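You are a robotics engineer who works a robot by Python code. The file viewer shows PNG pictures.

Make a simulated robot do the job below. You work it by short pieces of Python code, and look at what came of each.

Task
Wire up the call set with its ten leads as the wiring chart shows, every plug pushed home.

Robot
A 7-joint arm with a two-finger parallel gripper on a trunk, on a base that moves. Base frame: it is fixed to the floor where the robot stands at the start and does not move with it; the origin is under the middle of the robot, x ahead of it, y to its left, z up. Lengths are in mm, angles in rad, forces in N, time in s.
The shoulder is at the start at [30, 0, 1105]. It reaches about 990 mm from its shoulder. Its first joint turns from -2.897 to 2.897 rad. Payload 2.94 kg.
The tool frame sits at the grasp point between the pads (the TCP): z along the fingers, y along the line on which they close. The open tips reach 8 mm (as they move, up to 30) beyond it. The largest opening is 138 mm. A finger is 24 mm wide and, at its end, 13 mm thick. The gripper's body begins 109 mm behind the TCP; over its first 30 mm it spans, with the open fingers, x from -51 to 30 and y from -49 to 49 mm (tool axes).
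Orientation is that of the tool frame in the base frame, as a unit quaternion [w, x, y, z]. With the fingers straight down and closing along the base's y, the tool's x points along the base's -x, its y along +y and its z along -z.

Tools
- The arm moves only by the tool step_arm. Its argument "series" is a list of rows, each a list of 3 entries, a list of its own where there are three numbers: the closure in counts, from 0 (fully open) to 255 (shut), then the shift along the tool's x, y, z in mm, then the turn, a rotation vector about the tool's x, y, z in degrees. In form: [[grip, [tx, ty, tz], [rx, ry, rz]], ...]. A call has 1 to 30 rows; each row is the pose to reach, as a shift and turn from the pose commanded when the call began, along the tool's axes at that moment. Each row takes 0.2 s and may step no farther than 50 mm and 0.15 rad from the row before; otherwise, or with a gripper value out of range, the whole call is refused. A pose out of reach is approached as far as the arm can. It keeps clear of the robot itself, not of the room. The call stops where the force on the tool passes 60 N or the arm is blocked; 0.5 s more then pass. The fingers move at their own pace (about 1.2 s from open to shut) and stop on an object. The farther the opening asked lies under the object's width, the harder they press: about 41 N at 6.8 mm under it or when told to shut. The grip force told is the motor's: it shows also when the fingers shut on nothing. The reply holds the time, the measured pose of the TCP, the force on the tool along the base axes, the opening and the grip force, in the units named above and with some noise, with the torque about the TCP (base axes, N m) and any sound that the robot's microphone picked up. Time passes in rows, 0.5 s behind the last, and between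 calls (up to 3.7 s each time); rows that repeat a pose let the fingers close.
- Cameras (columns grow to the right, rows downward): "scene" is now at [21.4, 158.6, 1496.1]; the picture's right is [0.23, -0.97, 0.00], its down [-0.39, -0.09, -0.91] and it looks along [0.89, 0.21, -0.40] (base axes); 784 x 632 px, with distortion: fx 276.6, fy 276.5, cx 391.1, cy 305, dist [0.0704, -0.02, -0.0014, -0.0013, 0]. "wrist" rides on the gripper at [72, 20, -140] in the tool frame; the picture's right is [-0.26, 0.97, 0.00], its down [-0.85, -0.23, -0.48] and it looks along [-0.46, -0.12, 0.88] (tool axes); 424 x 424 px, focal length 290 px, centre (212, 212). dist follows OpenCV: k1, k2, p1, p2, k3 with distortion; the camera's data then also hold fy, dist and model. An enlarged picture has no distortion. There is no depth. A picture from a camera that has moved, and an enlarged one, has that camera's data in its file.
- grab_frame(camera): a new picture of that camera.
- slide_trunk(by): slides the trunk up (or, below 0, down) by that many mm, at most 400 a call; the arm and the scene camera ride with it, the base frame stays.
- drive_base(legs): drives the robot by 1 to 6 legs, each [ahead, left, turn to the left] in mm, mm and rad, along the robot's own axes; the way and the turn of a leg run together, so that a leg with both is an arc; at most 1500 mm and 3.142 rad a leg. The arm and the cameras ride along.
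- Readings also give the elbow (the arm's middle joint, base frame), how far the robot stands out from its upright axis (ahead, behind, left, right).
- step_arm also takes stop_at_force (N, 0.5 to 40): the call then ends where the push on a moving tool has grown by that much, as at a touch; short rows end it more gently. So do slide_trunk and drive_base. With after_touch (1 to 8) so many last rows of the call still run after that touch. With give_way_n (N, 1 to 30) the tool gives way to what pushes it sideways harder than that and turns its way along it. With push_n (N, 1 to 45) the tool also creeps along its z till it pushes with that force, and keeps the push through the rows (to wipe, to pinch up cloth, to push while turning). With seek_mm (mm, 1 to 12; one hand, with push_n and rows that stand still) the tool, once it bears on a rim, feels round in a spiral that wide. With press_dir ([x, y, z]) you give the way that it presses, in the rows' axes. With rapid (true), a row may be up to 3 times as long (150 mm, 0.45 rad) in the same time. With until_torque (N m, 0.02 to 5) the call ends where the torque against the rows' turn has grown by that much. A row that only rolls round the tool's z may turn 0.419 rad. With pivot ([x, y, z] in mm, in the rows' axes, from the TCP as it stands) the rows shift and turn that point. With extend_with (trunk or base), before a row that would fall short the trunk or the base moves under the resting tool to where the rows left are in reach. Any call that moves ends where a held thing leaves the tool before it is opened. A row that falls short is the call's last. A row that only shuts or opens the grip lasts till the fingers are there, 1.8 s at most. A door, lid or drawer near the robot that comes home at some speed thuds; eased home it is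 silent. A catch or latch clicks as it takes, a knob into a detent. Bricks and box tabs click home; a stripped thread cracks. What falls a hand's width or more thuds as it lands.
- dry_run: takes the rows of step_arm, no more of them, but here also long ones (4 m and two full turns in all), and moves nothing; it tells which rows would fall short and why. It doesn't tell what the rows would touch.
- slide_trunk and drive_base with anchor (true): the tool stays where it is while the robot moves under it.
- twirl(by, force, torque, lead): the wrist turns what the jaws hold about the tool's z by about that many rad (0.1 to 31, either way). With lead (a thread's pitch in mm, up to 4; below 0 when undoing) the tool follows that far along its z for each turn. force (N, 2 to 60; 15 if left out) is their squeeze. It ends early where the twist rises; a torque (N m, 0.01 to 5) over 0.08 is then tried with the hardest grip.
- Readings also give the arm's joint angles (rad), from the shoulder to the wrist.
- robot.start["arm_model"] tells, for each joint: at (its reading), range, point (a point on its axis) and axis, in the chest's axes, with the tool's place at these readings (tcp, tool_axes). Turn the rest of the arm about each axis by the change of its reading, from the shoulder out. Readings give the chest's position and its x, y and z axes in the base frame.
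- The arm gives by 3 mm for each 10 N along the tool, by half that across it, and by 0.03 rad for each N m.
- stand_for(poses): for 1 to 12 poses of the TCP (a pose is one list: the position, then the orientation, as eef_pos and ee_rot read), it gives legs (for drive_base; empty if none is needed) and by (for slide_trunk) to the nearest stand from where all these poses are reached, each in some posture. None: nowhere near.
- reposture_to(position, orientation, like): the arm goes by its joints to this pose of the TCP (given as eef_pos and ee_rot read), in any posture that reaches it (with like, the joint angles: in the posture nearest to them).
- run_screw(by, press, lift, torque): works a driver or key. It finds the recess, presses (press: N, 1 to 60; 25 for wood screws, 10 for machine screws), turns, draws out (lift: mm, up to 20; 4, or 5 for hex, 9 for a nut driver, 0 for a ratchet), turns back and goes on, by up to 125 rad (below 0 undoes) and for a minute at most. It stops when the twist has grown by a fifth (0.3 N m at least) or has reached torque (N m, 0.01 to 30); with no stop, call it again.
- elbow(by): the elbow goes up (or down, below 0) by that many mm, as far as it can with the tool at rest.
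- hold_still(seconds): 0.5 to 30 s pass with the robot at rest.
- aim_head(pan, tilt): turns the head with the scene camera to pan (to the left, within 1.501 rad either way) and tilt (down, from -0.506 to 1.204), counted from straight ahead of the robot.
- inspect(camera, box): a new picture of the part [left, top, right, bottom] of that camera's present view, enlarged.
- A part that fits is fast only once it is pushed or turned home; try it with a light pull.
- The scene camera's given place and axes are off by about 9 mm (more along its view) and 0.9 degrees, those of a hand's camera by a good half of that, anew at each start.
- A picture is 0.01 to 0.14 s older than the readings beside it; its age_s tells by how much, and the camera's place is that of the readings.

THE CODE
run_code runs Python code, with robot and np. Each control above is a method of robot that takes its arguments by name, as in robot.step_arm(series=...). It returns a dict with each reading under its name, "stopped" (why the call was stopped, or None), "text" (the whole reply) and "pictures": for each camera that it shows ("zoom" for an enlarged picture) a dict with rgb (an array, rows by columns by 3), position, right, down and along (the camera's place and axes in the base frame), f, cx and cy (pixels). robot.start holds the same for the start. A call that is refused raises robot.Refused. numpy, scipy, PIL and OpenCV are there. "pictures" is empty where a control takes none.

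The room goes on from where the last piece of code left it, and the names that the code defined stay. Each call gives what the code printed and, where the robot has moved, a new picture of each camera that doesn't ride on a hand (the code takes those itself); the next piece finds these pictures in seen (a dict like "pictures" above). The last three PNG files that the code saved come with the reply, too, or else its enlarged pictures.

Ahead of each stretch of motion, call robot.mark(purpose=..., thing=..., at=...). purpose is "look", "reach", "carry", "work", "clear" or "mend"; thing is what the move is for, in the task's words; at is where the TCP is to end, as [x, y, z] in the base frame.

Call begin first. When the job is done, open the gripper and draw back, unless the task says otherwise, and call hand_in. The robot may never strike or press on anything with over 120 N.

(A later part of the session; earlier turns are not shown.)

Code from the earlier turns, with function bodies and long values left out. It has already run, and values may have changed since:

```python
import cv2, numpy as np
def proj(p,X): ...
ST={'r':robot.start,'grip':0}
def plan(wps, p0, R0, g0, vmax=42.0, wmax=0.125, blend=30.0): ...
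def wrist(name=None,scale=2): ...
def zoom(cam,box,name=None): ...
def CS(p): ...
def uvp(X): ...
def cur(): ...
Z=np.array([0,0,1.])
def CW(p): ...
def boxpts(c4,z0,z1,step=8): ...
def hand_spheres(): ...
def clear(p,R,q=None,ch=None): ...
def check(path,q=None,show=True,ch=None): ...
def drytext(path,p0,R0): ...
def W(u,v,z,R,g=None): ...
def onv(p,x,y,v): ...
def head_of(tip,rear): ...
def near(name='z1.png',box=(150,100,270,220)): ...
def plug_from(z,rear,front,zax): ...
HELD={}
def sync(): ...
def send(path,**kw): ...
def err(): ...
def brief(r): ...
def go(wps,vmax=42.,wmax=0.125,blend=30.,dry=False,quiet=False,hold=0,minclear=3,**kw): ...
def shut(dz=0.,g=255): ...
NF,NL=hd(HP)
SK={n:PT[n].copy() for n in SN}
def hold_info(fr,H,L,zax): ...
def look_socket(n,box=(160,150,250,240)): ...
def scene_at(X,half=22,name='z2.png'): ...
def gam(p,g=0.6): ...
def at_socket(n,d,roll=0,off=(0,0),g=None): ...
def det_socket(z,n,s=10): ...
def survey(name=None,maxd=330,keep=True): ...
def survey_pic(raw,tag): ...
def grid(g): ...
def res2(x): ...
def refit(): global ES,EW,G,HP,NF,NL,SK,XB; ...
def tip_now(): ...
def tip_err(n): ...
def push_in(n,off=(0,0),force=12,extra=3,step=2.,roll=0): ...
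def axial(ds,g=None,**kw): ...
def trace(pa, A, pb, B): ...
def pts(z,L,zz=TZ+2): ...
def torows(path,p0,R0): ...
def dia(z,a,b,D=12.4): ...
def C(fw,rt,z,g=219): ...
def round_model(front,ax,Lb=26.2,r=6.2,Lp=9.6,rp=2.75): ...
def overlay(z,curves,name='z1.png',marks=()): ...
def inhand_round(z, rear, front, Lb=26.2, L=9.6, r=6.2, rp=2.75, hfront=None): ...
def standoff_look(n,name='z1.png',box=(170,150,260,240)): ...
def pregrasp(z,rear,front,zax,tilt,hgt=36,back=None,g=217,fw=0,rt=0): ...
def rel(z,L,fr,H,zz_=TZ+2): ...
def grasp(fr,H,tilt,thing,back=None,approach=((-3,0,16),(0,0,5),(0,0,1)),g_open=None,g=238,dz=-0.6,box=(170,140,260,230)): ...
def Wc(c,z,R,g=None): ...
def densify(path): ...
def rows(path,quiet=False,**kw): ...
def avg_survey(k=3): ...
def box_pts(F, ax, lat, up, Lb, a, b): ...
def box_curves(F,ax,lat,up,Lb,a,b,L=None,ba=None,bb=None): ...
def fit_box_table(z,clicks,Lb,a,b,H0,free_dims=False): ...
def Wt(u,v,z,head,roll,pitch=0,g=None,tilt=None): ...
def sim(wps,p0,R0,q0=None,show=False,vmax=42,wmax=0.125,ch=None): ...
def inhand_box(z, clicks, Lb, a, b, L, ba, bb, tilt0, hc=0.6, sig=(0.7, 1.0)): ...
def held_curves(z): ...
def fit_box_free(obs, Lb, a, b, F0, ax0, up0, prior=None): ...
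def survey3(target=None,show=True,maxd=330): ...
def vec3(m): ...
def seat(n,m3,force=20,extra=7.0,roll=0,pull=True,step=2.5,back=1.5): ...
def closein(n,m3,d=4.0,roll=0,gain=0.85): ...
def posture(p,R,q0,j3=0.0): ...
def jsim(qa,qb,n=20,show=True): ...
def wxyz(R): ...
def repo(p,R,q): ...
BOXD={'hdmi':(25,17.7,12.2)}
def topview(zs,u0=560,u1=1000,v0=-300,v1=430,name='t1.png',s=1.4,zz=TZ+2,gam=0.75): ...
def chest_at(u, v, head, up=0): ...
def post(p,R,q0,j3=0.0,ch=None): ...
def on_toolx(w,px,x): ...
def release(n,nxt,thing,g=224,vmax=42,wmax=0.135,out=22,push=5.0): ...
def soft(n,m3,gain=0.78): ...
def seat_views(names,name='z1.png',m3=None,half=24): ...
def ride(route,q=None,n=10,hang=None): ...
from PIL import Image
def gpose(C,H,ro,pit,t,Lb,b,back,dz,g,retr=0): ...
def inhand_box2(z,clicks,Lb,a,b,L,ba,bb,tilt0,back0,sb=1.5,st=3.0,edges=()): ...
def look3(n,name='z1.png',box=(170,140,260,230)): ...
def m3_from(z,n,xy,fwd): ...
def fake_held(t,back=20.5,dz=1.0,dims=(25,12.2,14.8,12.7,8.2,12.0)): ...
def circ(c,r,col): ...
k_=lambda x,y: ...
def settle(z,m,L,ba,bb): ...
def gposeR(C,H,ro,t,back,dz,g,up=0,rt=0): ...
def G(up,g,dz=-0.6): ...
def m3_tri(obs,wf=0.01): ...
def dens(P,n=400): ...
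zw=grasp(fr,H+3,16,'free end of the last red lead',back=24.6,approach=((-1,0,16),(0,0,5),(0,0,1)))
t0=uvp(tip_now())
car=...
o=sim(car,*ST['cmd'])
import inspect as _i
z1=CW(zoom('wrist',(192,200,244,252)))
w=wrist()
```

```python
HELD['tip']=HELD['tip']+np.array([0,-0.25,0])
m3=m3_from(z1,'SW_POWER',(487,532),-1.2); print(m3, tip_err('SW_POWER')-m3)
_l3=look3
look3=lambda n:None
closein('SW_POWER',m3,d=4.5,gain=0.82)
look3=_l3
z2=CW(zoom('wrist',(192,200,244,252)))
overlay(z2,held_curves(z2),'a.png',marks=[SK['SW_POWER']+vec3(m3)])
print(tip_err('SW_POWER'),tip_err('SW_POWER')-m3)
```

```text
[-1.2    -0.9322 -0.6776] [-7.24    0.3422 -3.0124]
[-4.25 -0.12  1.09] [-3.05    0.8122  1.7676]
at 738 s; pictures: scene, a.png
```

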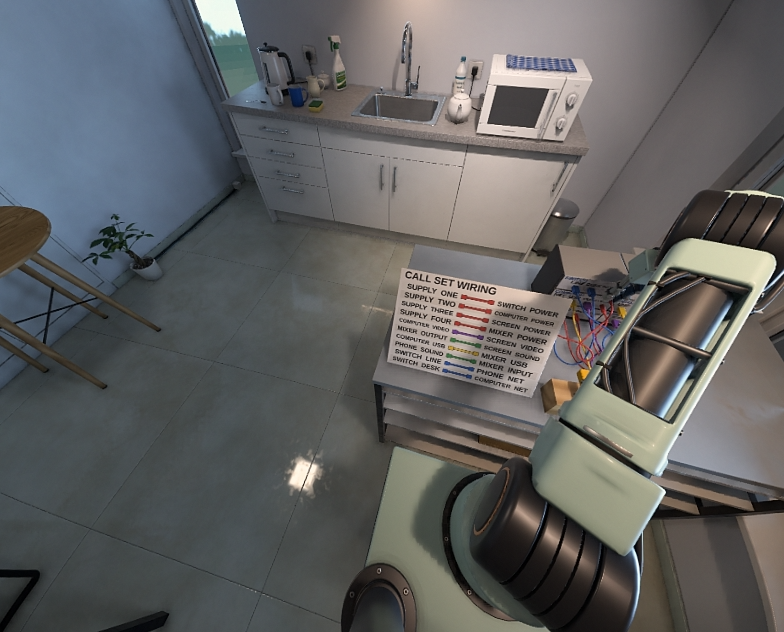

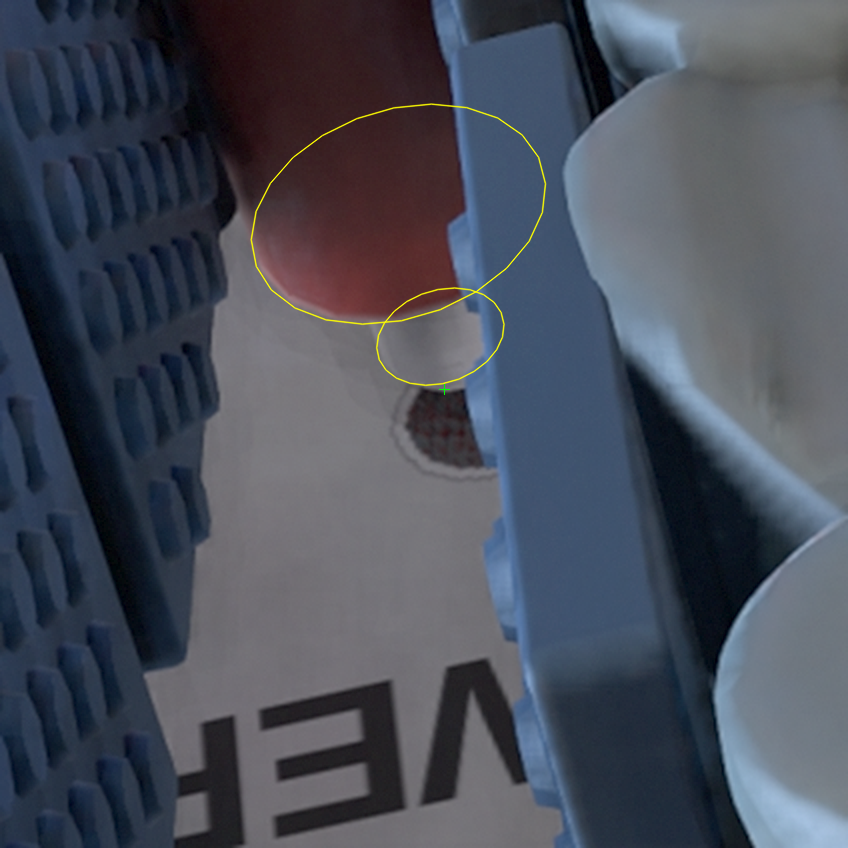

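```python
for f in (-0.5,-1.2,-1.9,-2.6):
    m=m3_from(z2,'SW_POWER',(477,407),f); print(f,m.round(2),(tip_err('SW_POWER')-m).round(2))
for k in range(3):
    r=robot.grab_frame(camera='wrist'); 
    print(r.get('eef_pos'))
print(ST['cmd'][0],cur()[0])
```

```text
-0.5 [-0.5   0.27  0.12] [-3.75 -0.39  0.97]
-1.2 [-1.2   0.36  0.79] [-3.05 -0.48  0.3 ]
-1.9 [-1.9   0.45  1.46] [-2.35 -0.57 -0.37]
-2.6 [-2.6   0.54  2.12] [-1.65 -0.66 -1.03]
None
None
None
[655.1809  87.2917 984.9368] [653.4214  86.1341 983.6437]
at 738 s; pictures: none, as the robot has not moved
```

```python
m3=m3_from(z2,'SW_POWER',(477,407),-1.2)
seat_views(['SW_LINE','SW_DESK','PH_NET','PH_SOUND'],'a.png',m3=m3)
seat_views(['MI_INPUT','MI_OUTPUT','MI_USB','CO_NET'],'b.png',m3=m3)
```

```text
at 738 s; pictures: a.png, b.png
```

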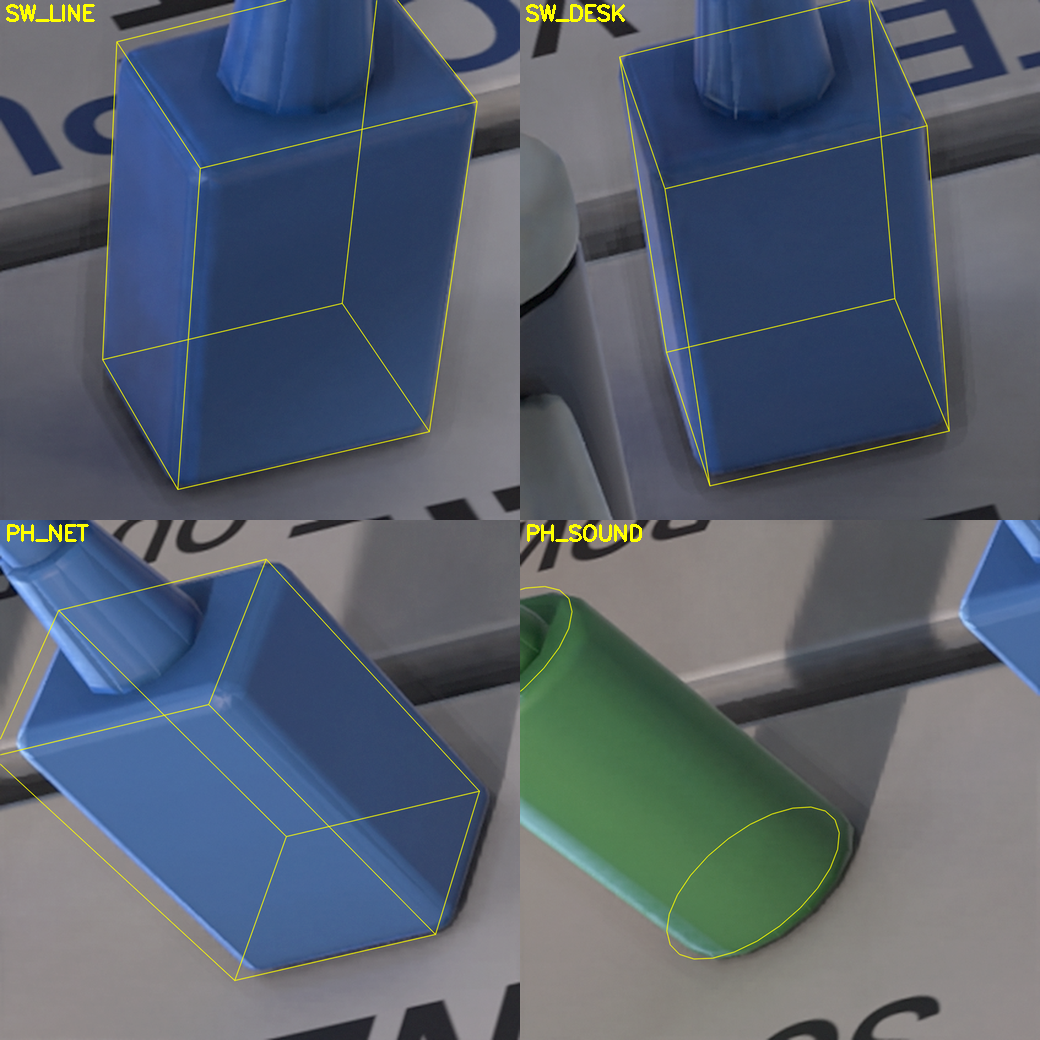

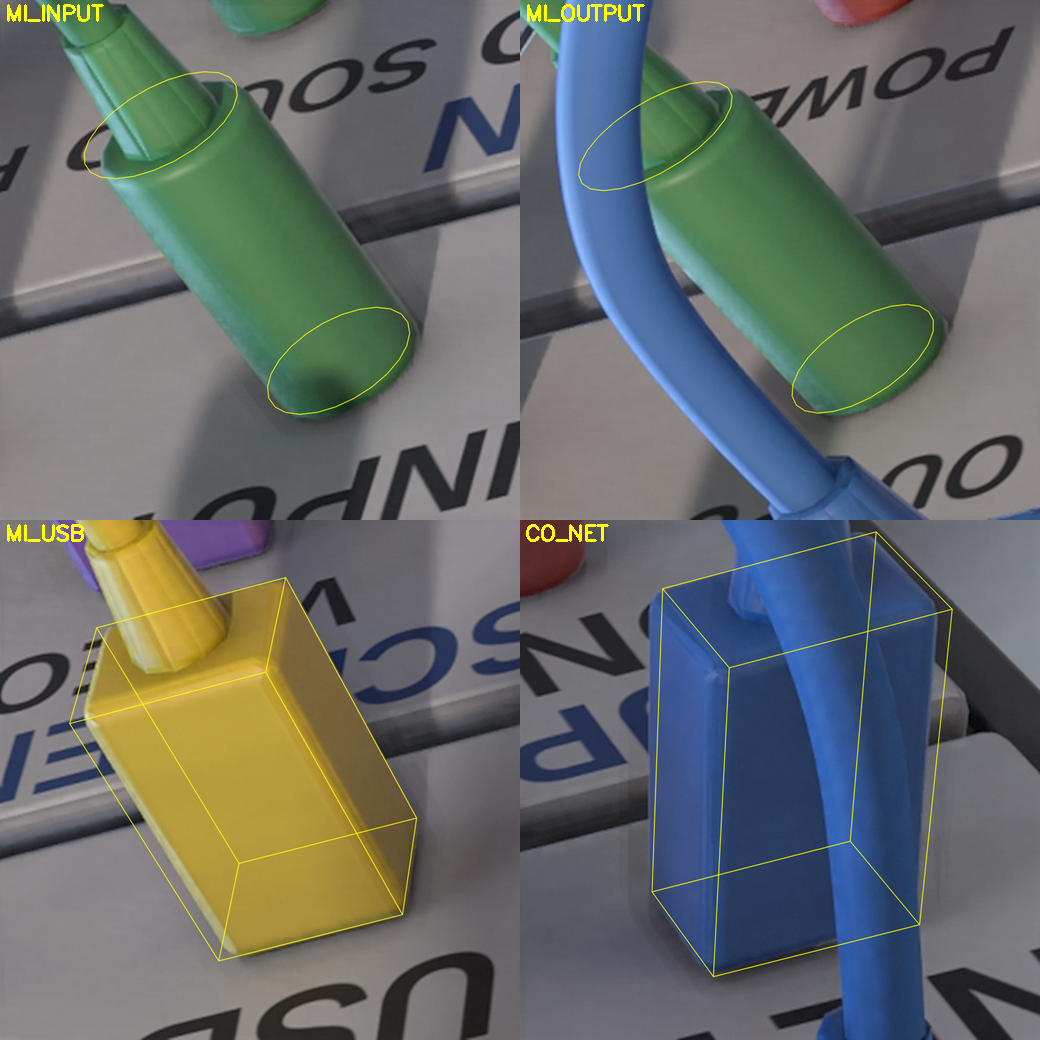

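```python
m3=m3_from(z2,'SW_POWER',(477,407),-0.8); print(m3,(tip_err('SW_POWER')-m3).round(2))
ok=seat('SW_POWER',soft('SW_POWER',m3,0.7),force=20,back=1.2)
z3=CW(zoom('wrist',(182,190,254,262)))
overlay(z3,held_curves(z3),'a.png',marks=[SK['SW_POWER']+vec3(m3)])
```

```text
[-0.8     0.309   0.4091] [-3.45 -0.43  0.68]
t 740.6 F uvz [ 9.2 -1.3 -0.2] T [0.07, -0.2, 0.01] open 12.6 gf 13.3 J [0.375, 1.073, -0.311, 0.99, 0.513, 0.929, -0.819] stopped None
   >> heard: snap
pushed: tip [11.44  0.03 -1.98] SNAP
t 741.5 F uvz [-5.   1.7 -3.6] T [0.05, 0.07, -0.03] open 12.6 gf 13.2 J [0.377, 1.051, -0.302, 1.035, 0.522, 0.89, -0.84] stopped None
pulled: tip [10.82 -1.43 -1.1 ] force along 4.9
at 742 s; pictures: scene, a.png
```

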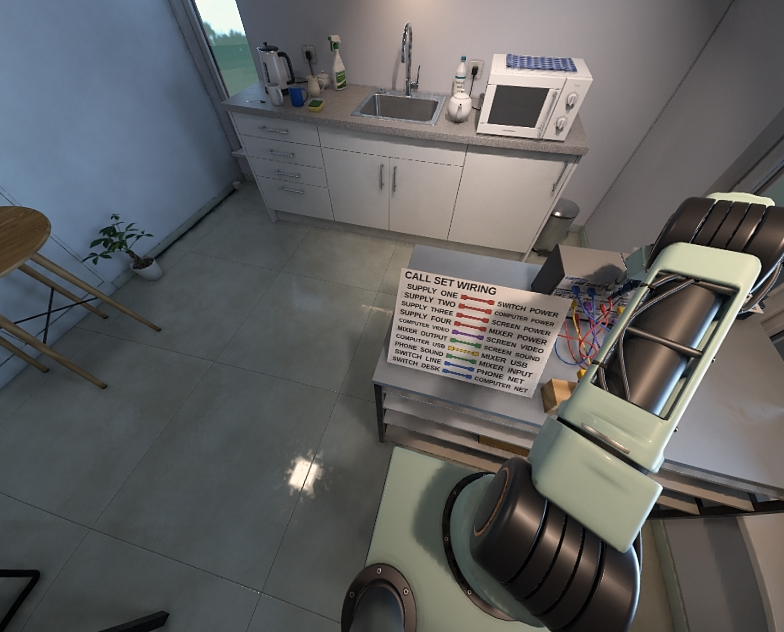

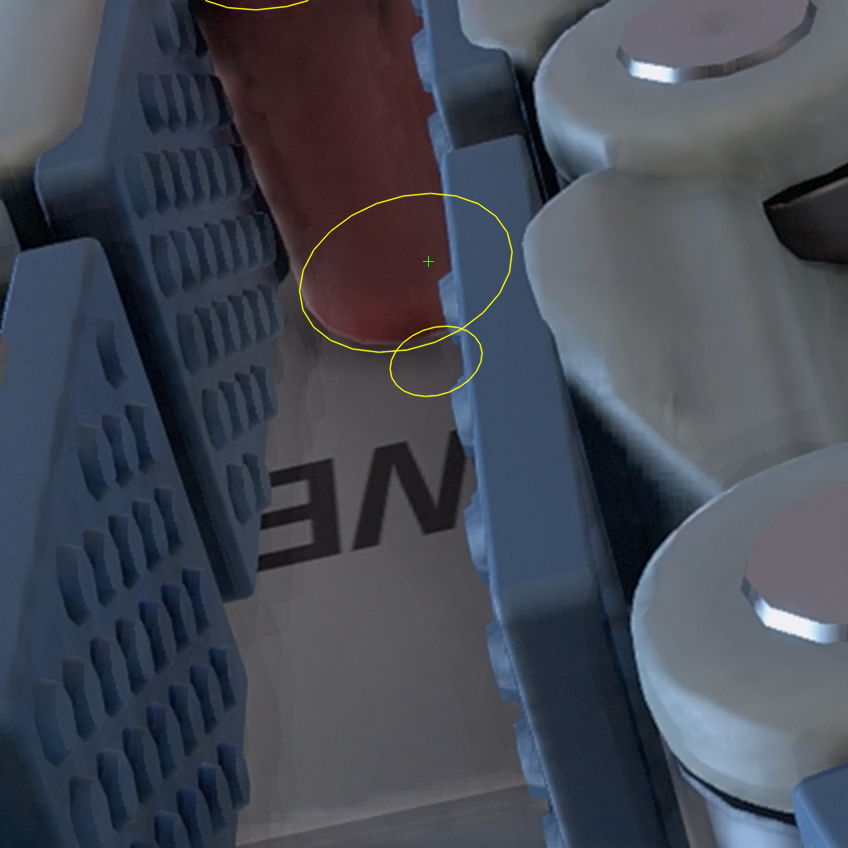

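```python
w=CW(wrist()); Image.fromarray(w['rgb']).resize((848,848),Image.LANCZOS).save('c.png')
m3s=np.array([-0.5,-0.6,0.0])
seat_views(['SW_LINE','SW_DESK','PH_NET','CO_NET'],'a.png',m3=m3s)
seat_views(['CO_USB','CO_VIDEO','CO_POWER','MI_USB','MI_INPUT','MI_OUTPUT'],'b.png',m3=m3s)
```

```text
at 742 s; pictures: c.png, a.png, b.png
```

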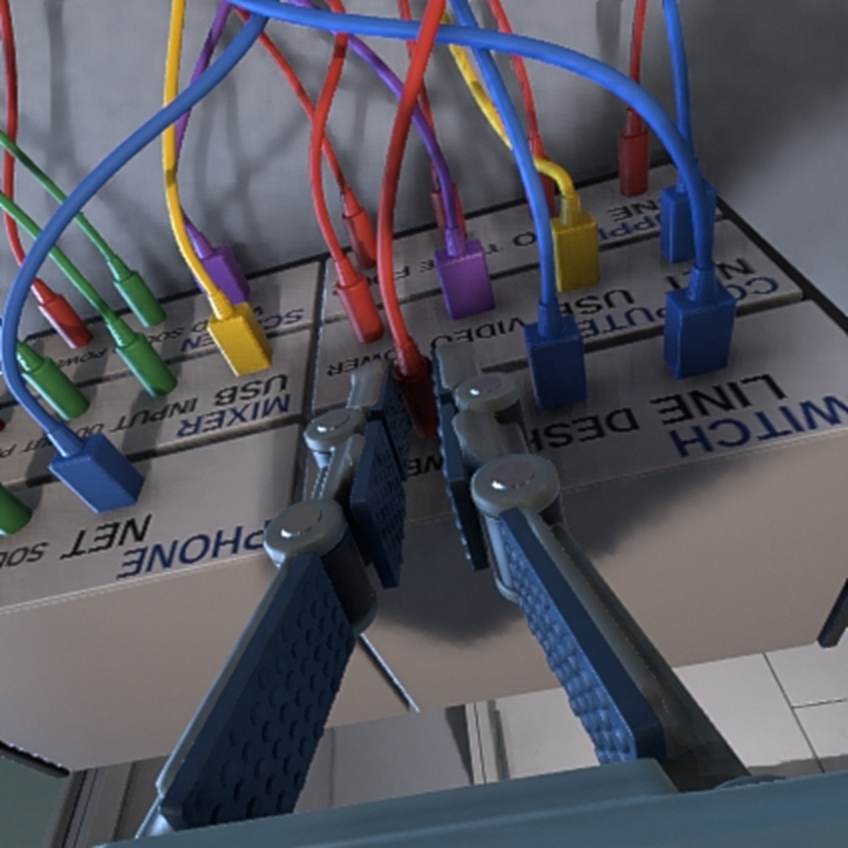

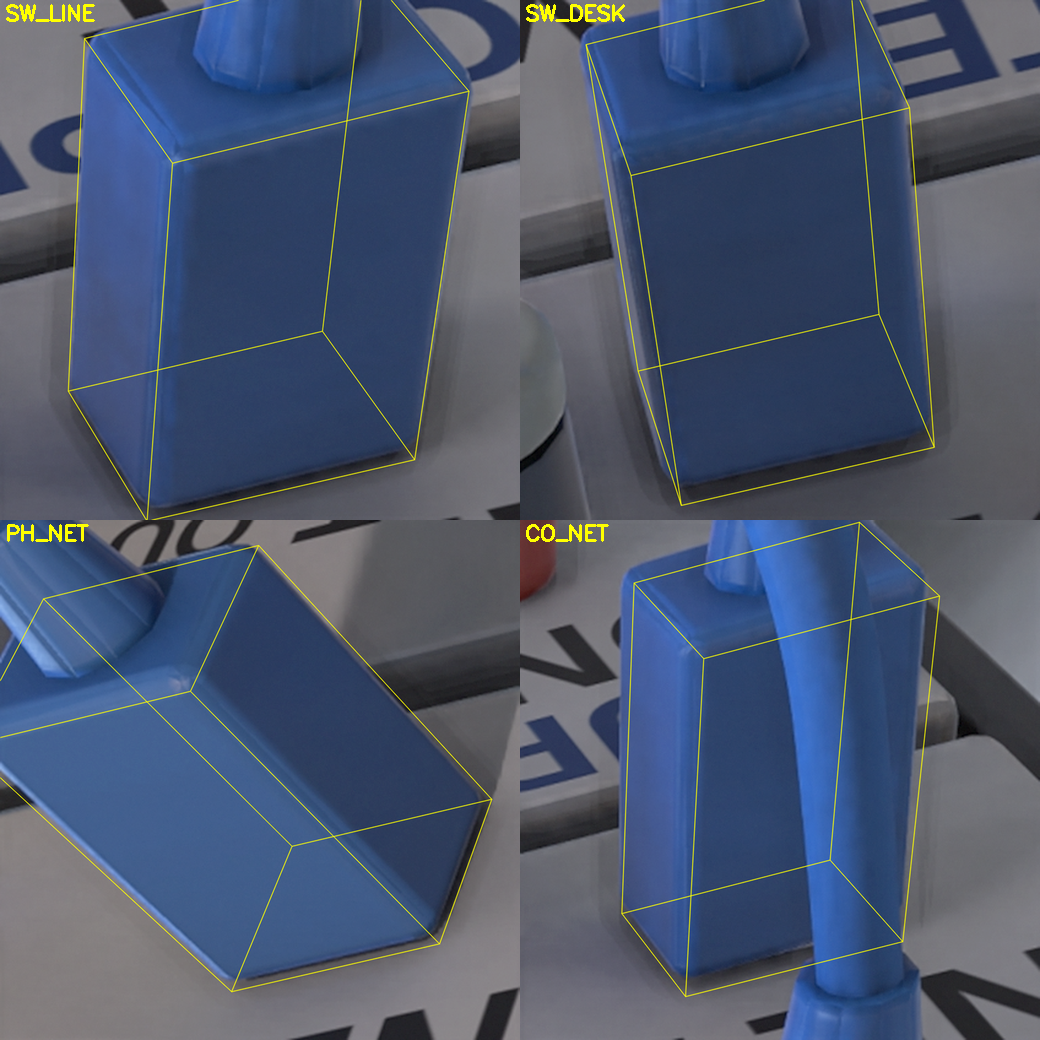

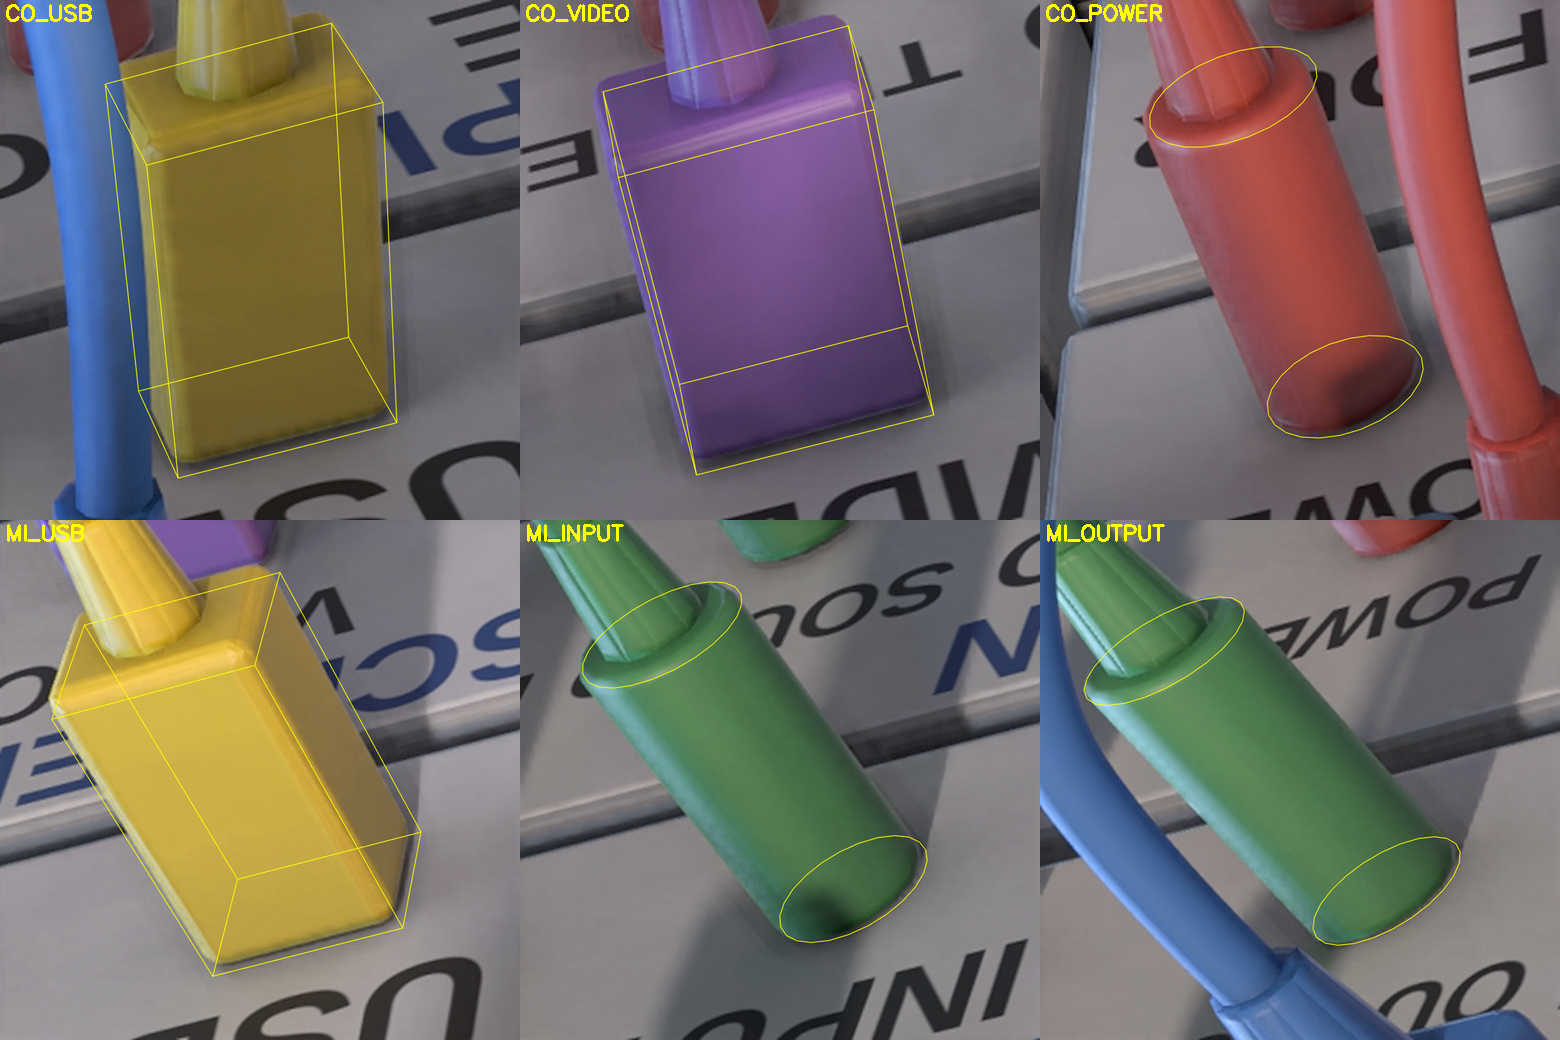

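```python
w=CW(wrist()); print(uvp(w['position']))
ims=[]
for n in ['SW_LINE','SW_DESK','PH_NET','CO_NET','CO_USB','CO_VIDEO']:
    u_,v_=proj(w,SK[n]+Z*5); hf=18
    acc=np.mean([zoom('wrist',(u_-hf,v_-hf,u_+hf,v_+hf))['rgb'].astype(float) for k in range(4)],0)
    acc=np.clip((acc/acc.max())**0.6*255,0,255).astype(np.uint8)
    im=np.array(Image.fromarray(acc).resize((520,520),Image.LANCZOS)).copy(); cv2.putText(im,n,(5,20),0,0.7,(255,255,0),2); ims.append(im)
    d=SK[n]-w['position']; print(n,np.degrees(np.arctan2(d@NF,-d[2])).round(1),np.linalg.norm(d).round())
Image.fromarray(np.vstack([np.hstack(ims[:3]),np.hstack(ims[3:])])).save('a.png')
print(BOXD)
```

```text
[ 739.  -160.8 1095.3]
SW_LINE 43.8 202.0
SW_DESK 43.8 193.0
PH_NET 43.8 234.0
CO_NET 33.8 254.0
CO_USB 33.8 243.0
CO_VIDEO 33.8 239.0
{'hdmi': (25, 17.7, 12.2), 'usb': (24.7, 15.6, 12.2), 'rj': (25, 14.8, 12.2)}
at 742 s; pictures: a.png
```

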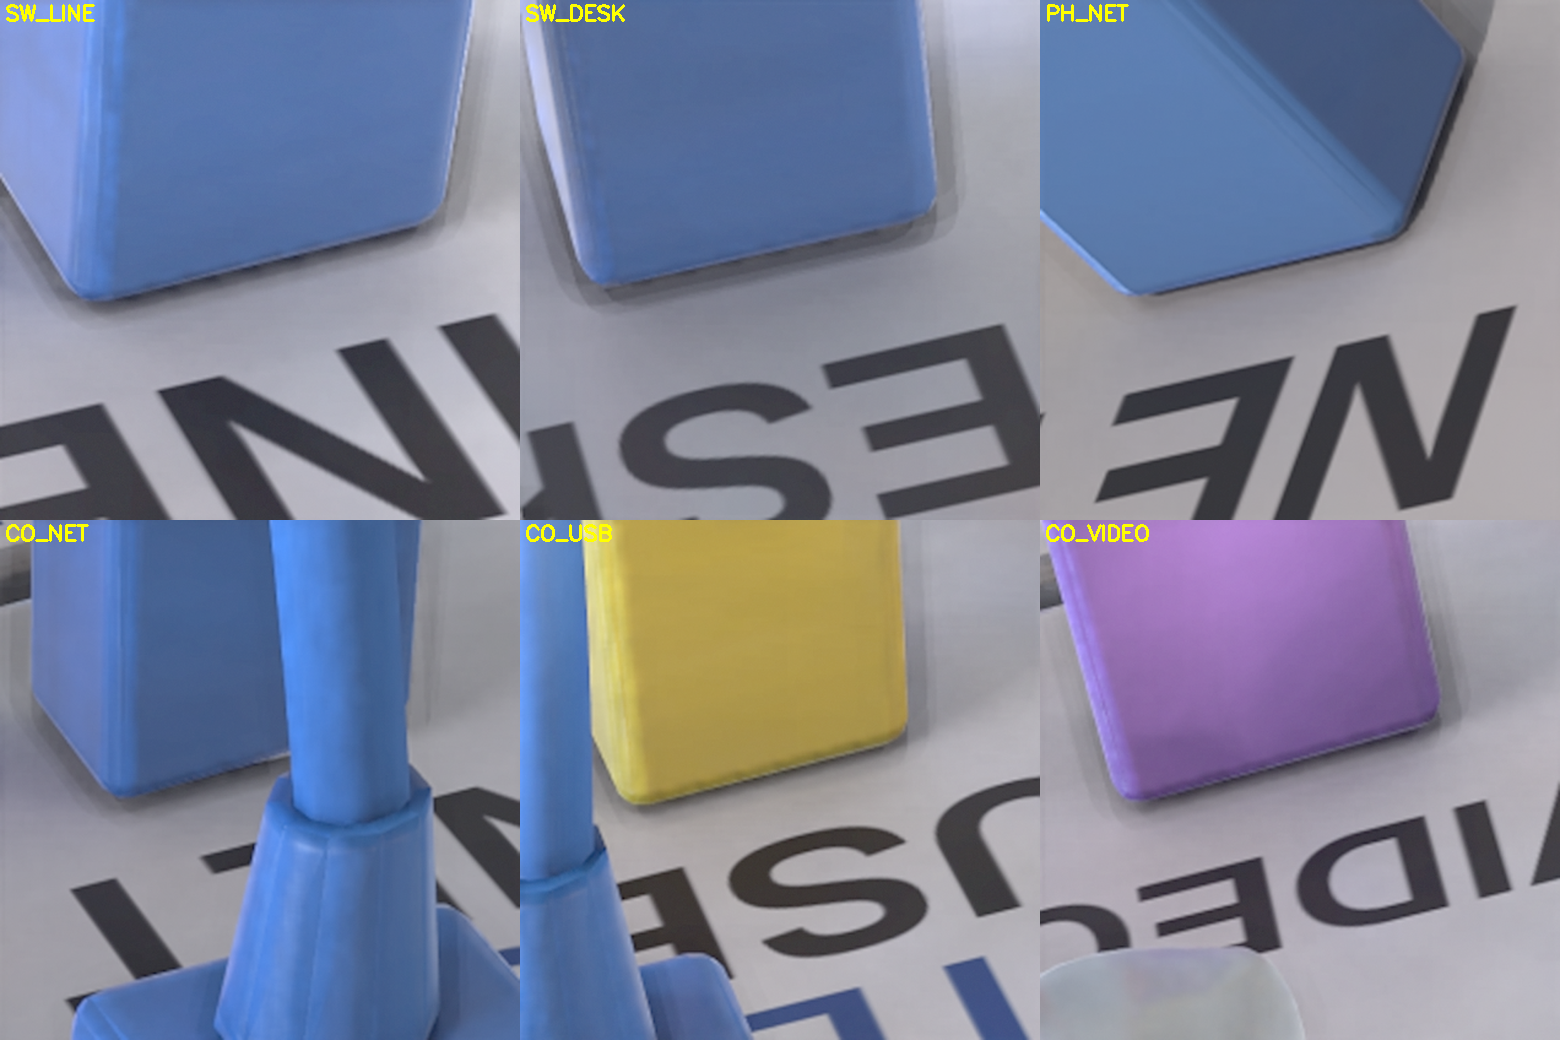

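```python
import types
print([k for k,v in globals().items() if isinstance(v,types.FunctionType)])
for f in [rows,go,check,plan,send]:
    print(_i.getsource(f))
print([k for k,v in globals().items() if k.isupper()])
print(uvp(ST['cmd'][0]),uvp(cur()[0]),ST['grip'])
```

```text
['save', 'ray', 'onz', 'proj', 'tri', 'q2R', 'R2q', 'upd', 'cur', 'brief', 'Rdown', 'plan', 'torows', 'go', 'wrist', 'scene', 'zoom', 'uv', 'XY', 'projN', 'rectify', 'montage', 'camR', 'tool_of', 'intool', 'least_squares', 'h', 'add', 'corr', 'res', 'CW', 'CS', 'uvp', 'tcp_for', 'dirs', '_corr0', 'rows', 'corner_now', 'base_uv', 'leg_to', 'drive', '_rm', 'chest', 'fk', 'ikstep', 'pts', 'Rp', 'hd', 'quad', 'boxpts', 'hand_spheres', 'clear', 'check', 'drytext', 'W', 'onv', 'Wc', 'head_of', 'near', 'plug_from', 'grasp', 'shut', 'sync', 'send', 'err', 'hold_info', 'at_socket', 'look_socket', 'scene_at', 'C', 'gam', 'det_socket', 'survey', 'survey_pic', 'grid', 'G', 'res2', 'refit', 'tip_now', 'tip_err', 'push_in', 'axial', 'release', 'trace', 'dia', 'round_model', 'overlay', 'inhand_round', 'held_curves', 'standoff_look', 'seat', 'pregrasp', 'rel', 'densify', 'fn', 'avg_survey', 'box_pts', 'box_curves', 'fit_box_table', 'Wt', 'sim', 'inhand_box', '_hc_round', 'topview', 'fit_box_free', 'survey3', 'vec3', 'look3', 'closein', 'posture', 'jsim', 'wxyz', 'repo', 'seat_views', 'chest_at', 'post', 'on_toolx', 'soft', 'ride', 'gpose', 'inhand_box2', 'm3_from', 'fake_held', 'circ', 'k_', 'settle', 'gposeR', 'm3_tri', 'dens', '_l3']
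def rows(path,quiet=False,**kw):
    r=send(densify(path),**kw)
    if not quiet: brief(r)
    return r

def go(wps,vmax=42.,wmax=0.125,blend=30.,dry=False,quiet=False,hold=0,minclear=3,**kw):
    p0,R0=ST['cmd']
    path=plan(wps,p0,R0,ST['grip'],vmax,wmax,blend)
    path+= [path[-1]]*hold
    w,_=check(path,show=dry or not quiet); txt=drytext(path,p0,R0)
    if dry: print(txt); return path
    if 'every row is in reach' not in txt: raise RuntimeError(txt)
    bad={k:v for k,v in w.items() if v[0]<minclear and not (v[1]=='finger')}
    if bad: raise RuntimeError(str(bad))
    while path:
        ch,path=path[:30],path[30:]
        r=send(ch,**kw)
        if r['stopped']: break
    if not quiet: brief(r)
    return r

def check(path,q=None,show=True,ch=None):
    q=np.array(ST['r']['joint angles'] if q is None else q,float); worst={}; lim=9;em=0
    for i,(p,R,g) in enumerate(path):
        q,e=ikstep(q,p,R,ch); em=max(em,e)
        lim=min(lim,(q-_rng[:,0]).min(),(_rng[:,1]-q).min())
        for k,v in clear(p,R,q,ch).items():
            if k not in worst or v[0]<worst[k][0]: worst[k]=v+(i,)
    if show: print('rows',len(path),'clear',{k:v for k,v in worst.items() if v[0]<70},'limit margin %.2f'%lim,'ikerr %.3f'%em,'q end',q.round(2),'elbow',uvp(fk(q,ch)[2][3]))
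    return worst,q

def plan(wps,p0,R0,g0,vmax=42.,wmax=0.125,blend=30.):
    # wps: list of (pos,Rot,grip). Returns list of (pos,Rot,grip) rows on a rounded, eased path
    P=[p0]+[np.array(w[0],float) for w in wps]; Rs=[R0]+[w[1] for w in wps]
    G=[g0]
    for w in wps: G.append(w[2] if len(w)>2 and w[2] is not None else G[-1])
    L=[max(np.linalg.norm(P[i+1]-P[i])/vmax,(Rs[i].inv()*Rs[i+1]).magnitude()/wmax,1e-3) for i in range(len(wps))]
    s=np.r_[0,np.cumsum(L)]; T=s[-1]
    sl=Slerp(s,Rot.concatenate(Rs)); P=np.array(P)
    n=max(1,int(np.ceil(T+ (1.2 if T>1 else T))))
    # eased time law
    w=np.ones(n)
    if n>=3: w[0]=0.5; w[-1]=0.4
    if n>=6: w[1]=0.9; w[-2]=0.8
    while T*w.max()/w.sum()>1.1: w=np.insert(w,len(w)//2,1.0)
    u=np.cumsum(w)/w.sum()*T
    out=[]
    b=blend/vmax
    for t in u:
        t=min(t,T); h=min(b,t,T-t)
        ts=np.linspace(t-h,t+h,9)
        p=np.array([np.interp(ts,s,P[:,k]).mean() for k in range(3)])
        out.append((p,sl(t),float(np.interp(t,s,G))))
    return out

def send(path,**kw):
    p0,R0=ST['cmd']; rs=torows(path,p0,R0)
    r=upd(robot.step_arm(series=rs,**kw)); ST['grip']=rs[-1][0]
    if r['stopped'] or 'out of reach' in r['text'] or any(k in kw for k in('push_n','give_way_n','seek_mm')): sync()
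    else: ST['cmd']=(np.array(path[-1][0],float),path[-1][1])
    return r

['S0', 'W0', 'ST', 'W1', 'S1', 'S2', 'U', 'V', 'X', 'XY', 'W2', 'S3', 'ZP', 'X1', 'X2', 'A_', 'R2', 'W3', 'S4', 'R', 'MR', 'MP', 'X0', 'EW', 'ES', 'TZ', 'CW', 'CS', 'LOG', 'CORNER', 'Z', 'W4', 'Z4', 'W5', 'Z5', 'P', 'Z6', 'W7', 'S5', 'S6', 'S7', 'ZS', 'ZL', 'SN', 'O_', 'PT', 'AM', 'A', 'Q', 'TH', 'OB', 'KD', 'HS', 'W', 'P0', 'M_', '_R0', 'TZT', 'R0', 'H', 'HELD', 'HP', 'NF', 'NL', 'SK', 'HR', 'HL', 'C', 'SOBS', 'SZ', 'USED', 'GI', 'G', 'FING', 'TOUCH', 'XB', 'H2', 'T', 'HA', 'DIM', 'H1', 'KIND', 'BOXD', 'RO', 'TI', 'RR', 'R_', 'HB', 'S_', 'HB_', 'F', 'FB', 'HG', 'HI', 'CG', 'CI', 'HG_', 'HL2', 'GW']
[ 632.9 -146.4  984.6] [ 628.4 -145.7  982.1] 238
at 742 s; pictures: none, as the robot has not moved
```

```python
pc,Rc=ST['cmd']; PD=pc+NF*1.0+(SK['SW_DESK']-SK['SW_POWER']); RD=Rc; axD=-Rc.apply([0,0,1])
nxt=[(PD+axD*23-NF*3+NL*8,RD,219),(PD+axD*14,RD,218),(PD+axD*2,RD,218)]
r=release('SW_POWER',nxt,'the plug in SW_DESK, to press it fully home',g=224,push=7.0,vmax=22)
w=CW(wrist()); Image.fromarray(w['rgb']).resize((848,848),Image.LANCZOS).save('c.png')
z1=CW(zoom('wrist',(170,150,270,250))); Image.fromarray(z1['rgb']).resize((848,848),Image.LANCZOS).save('b.png')
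seat_views(['SW_LINE','SW_DESK','SW_POWER','CO_NET','CO_USB','CO_VIDEO'],'a.png',m3=np.array([-0.8,0,0.]))
```

```text
rows 12 clear {'stack': (6, 'finger', 0)} limit margin 0.97 ikerr 0.000 q end [ 0.31  0.97 -0.3   1.18  0.53  0.82 -0.82] elbow [ 970.3 -363.2 1401.2]
t 745.0 F uvz [-0.   0.2 -0.2] T [0.03, -0.01, 0.01] open 19.2 gf 0.0 J [0.304, 0.981, -0.307, 1.175, 0.534, 0.824, -0.826] stopped None
(array([-2. ,  0.2, -2. ]), array([ 0.37,  0.03, -0.4 ]))
at 745 s; pictures: scene, c.png, b.png, a.png
```

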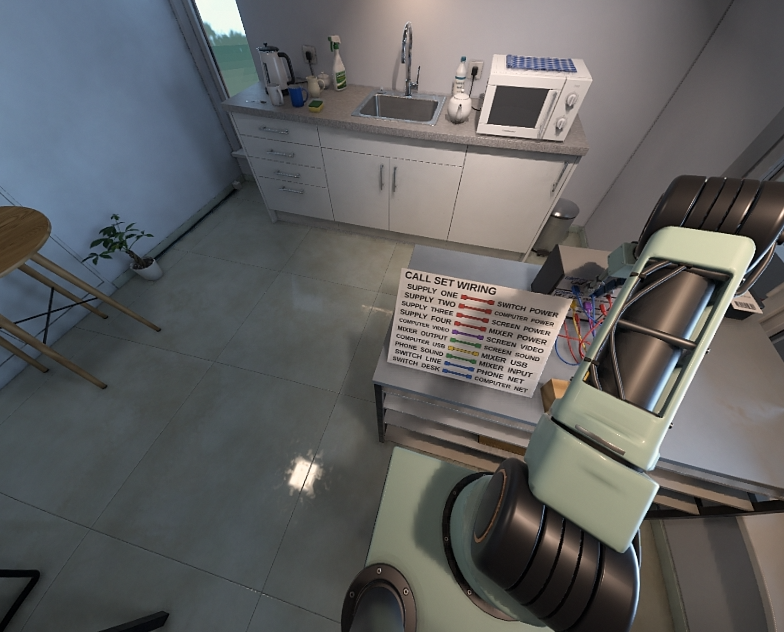

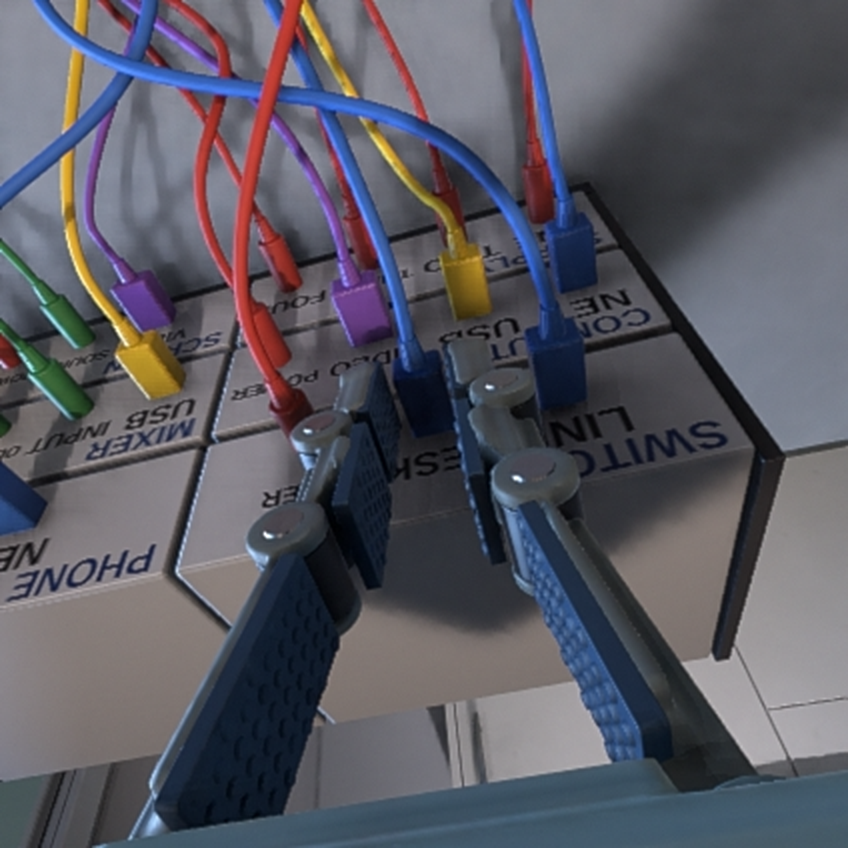

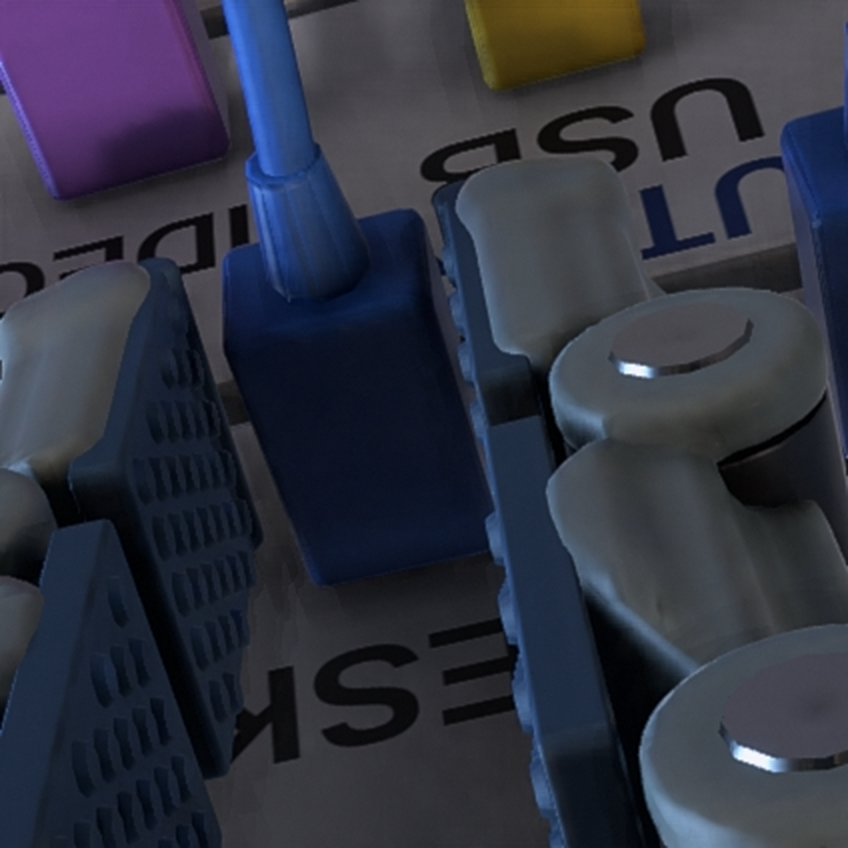

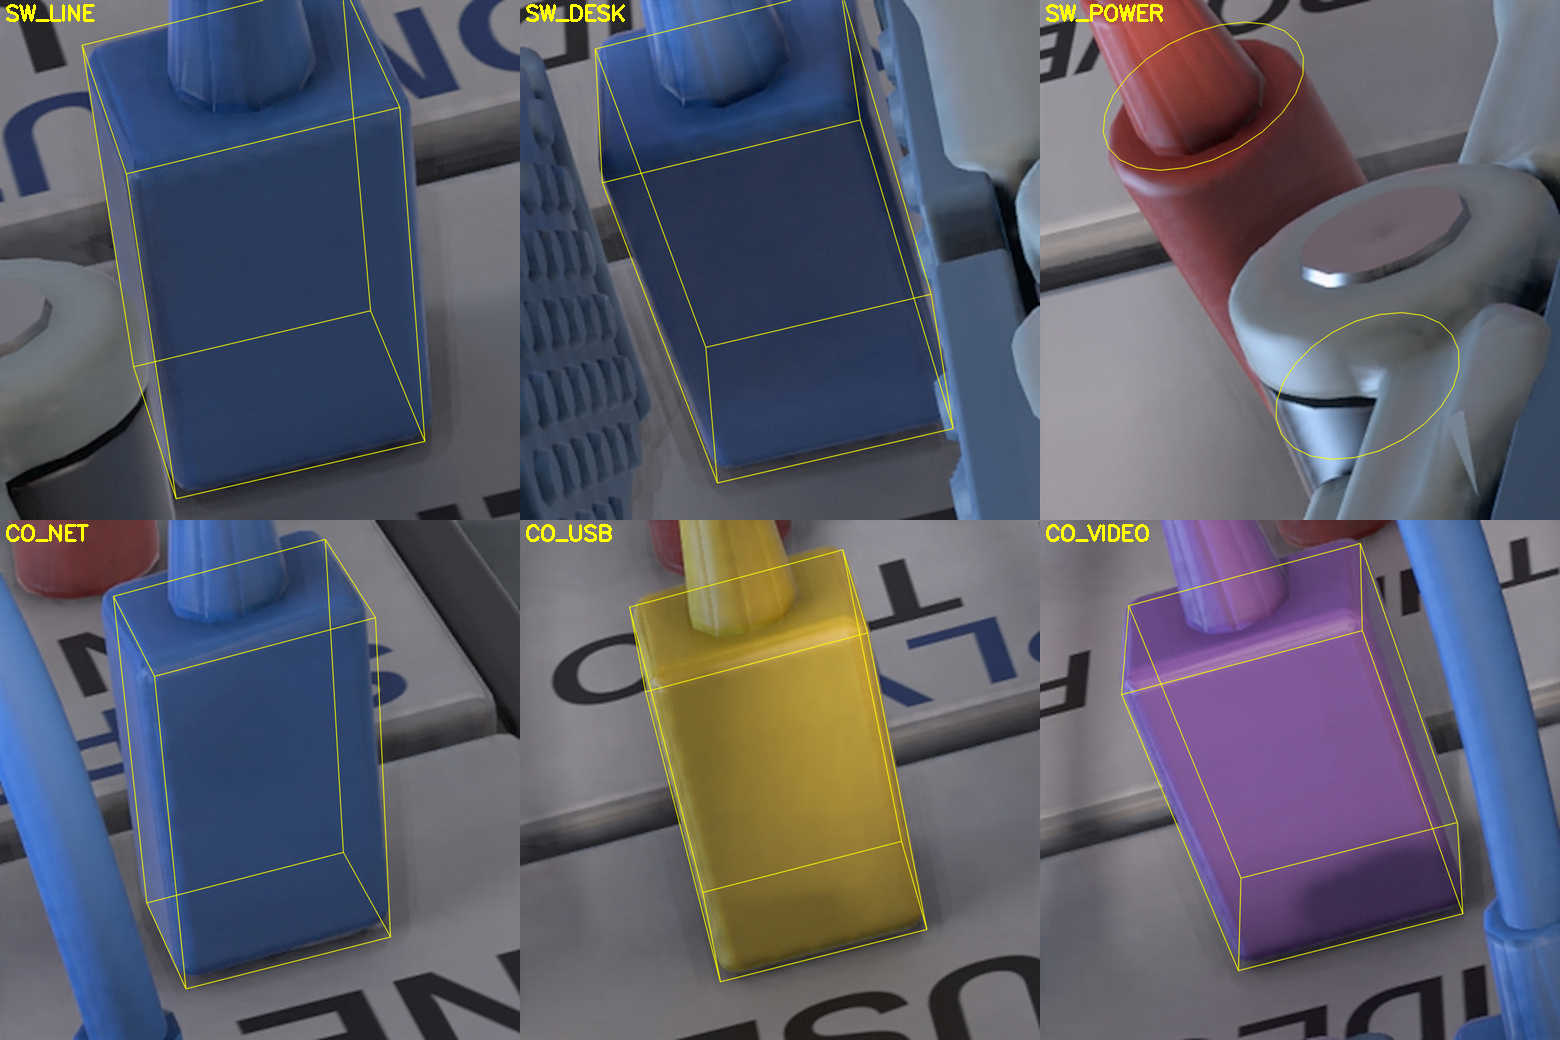

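```python
pm,Rm=cur(); c=Rm.inv().apply(SK['SW_DESK']+vec3([-0.8,0,0])-NF*12.5-pm); print('plug centre in tool',c.round(2))
def edge_view(n,hf=18,k=3):
    w=CW(wrist()); u_,v_=proj(w,SK[n]+Z*5)
    acc=np.mean([zoom('wrist',(u_-hf,v_-hf,u_+hf,v_+hf))['rgb'].astype(float) for _ in range(k)],0)
    acc=np.clip((acc/acc.max())**0.6*255,0,255).astype(np.uint8)
    im=np.array(Image.fromarray(acc).resize((520,520),Image.LANCZOS)).copy(); cv2.putText(im,n,(5,20),0,0.7,(255,255,0),2); return im
before=edge_view('SW_DESK')
pc,Rc=ST['cmd']; pg=pc+Rc.apply([0,float(np.clip(c[1]*0.7,-1,1)),0])
robot.mark(purpose='work',thing='press the plug in SW_DESK fully home',at=list(pg+NF*2))
r=rows([(pg,Rc,231),(pg,Rc,231)])
r=axial([2,4,6,7.5,7.5],stop_at_force=15)
after=edge_view('SW_DESK')
Image.fromarray(np.hstack([before,after,edge_view('CO_NET')])).save('a.png'); print(r['text'][-300:])
```

```text
plug centre in tool [-3.68  0.34 29.72]
t 745.8 F uvz [-1.6  1.7  0.5] T [0.0, 0.03, 0.0] open 16.0 gf 11.4 J [0.302, 0.979, -0.307, 1.178, 0.534, 0.82, -0.824] stopped None
t 747.0 F uvz [10.7  0.5 -0.4] T [0.1, -0.29, 0.0] open 15.6 gf 11.2 J [0.298, 0.998, -0.318, 1.138, 0.52, 0.859, -0.799] stopped None
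4.014, -2.793]
trunk travel left (down, up): [-445.0, 9.0]
robot x, y, heading: [1378.5, 8.6, -2.789]
stands out: [686.0, 283.0, 283.0, 338.0]
chest position: [1382.3, 11.7, 1226.7]
chest axes: [[-0.9372, -0.3487, 0.0012], [0.3487, -0.9372, 0.0], [0.0012, 0.0004, 1.0]]
head pan, tilt: [0.251, 0.902]
at 747 s; pictures: scene, a.png
```

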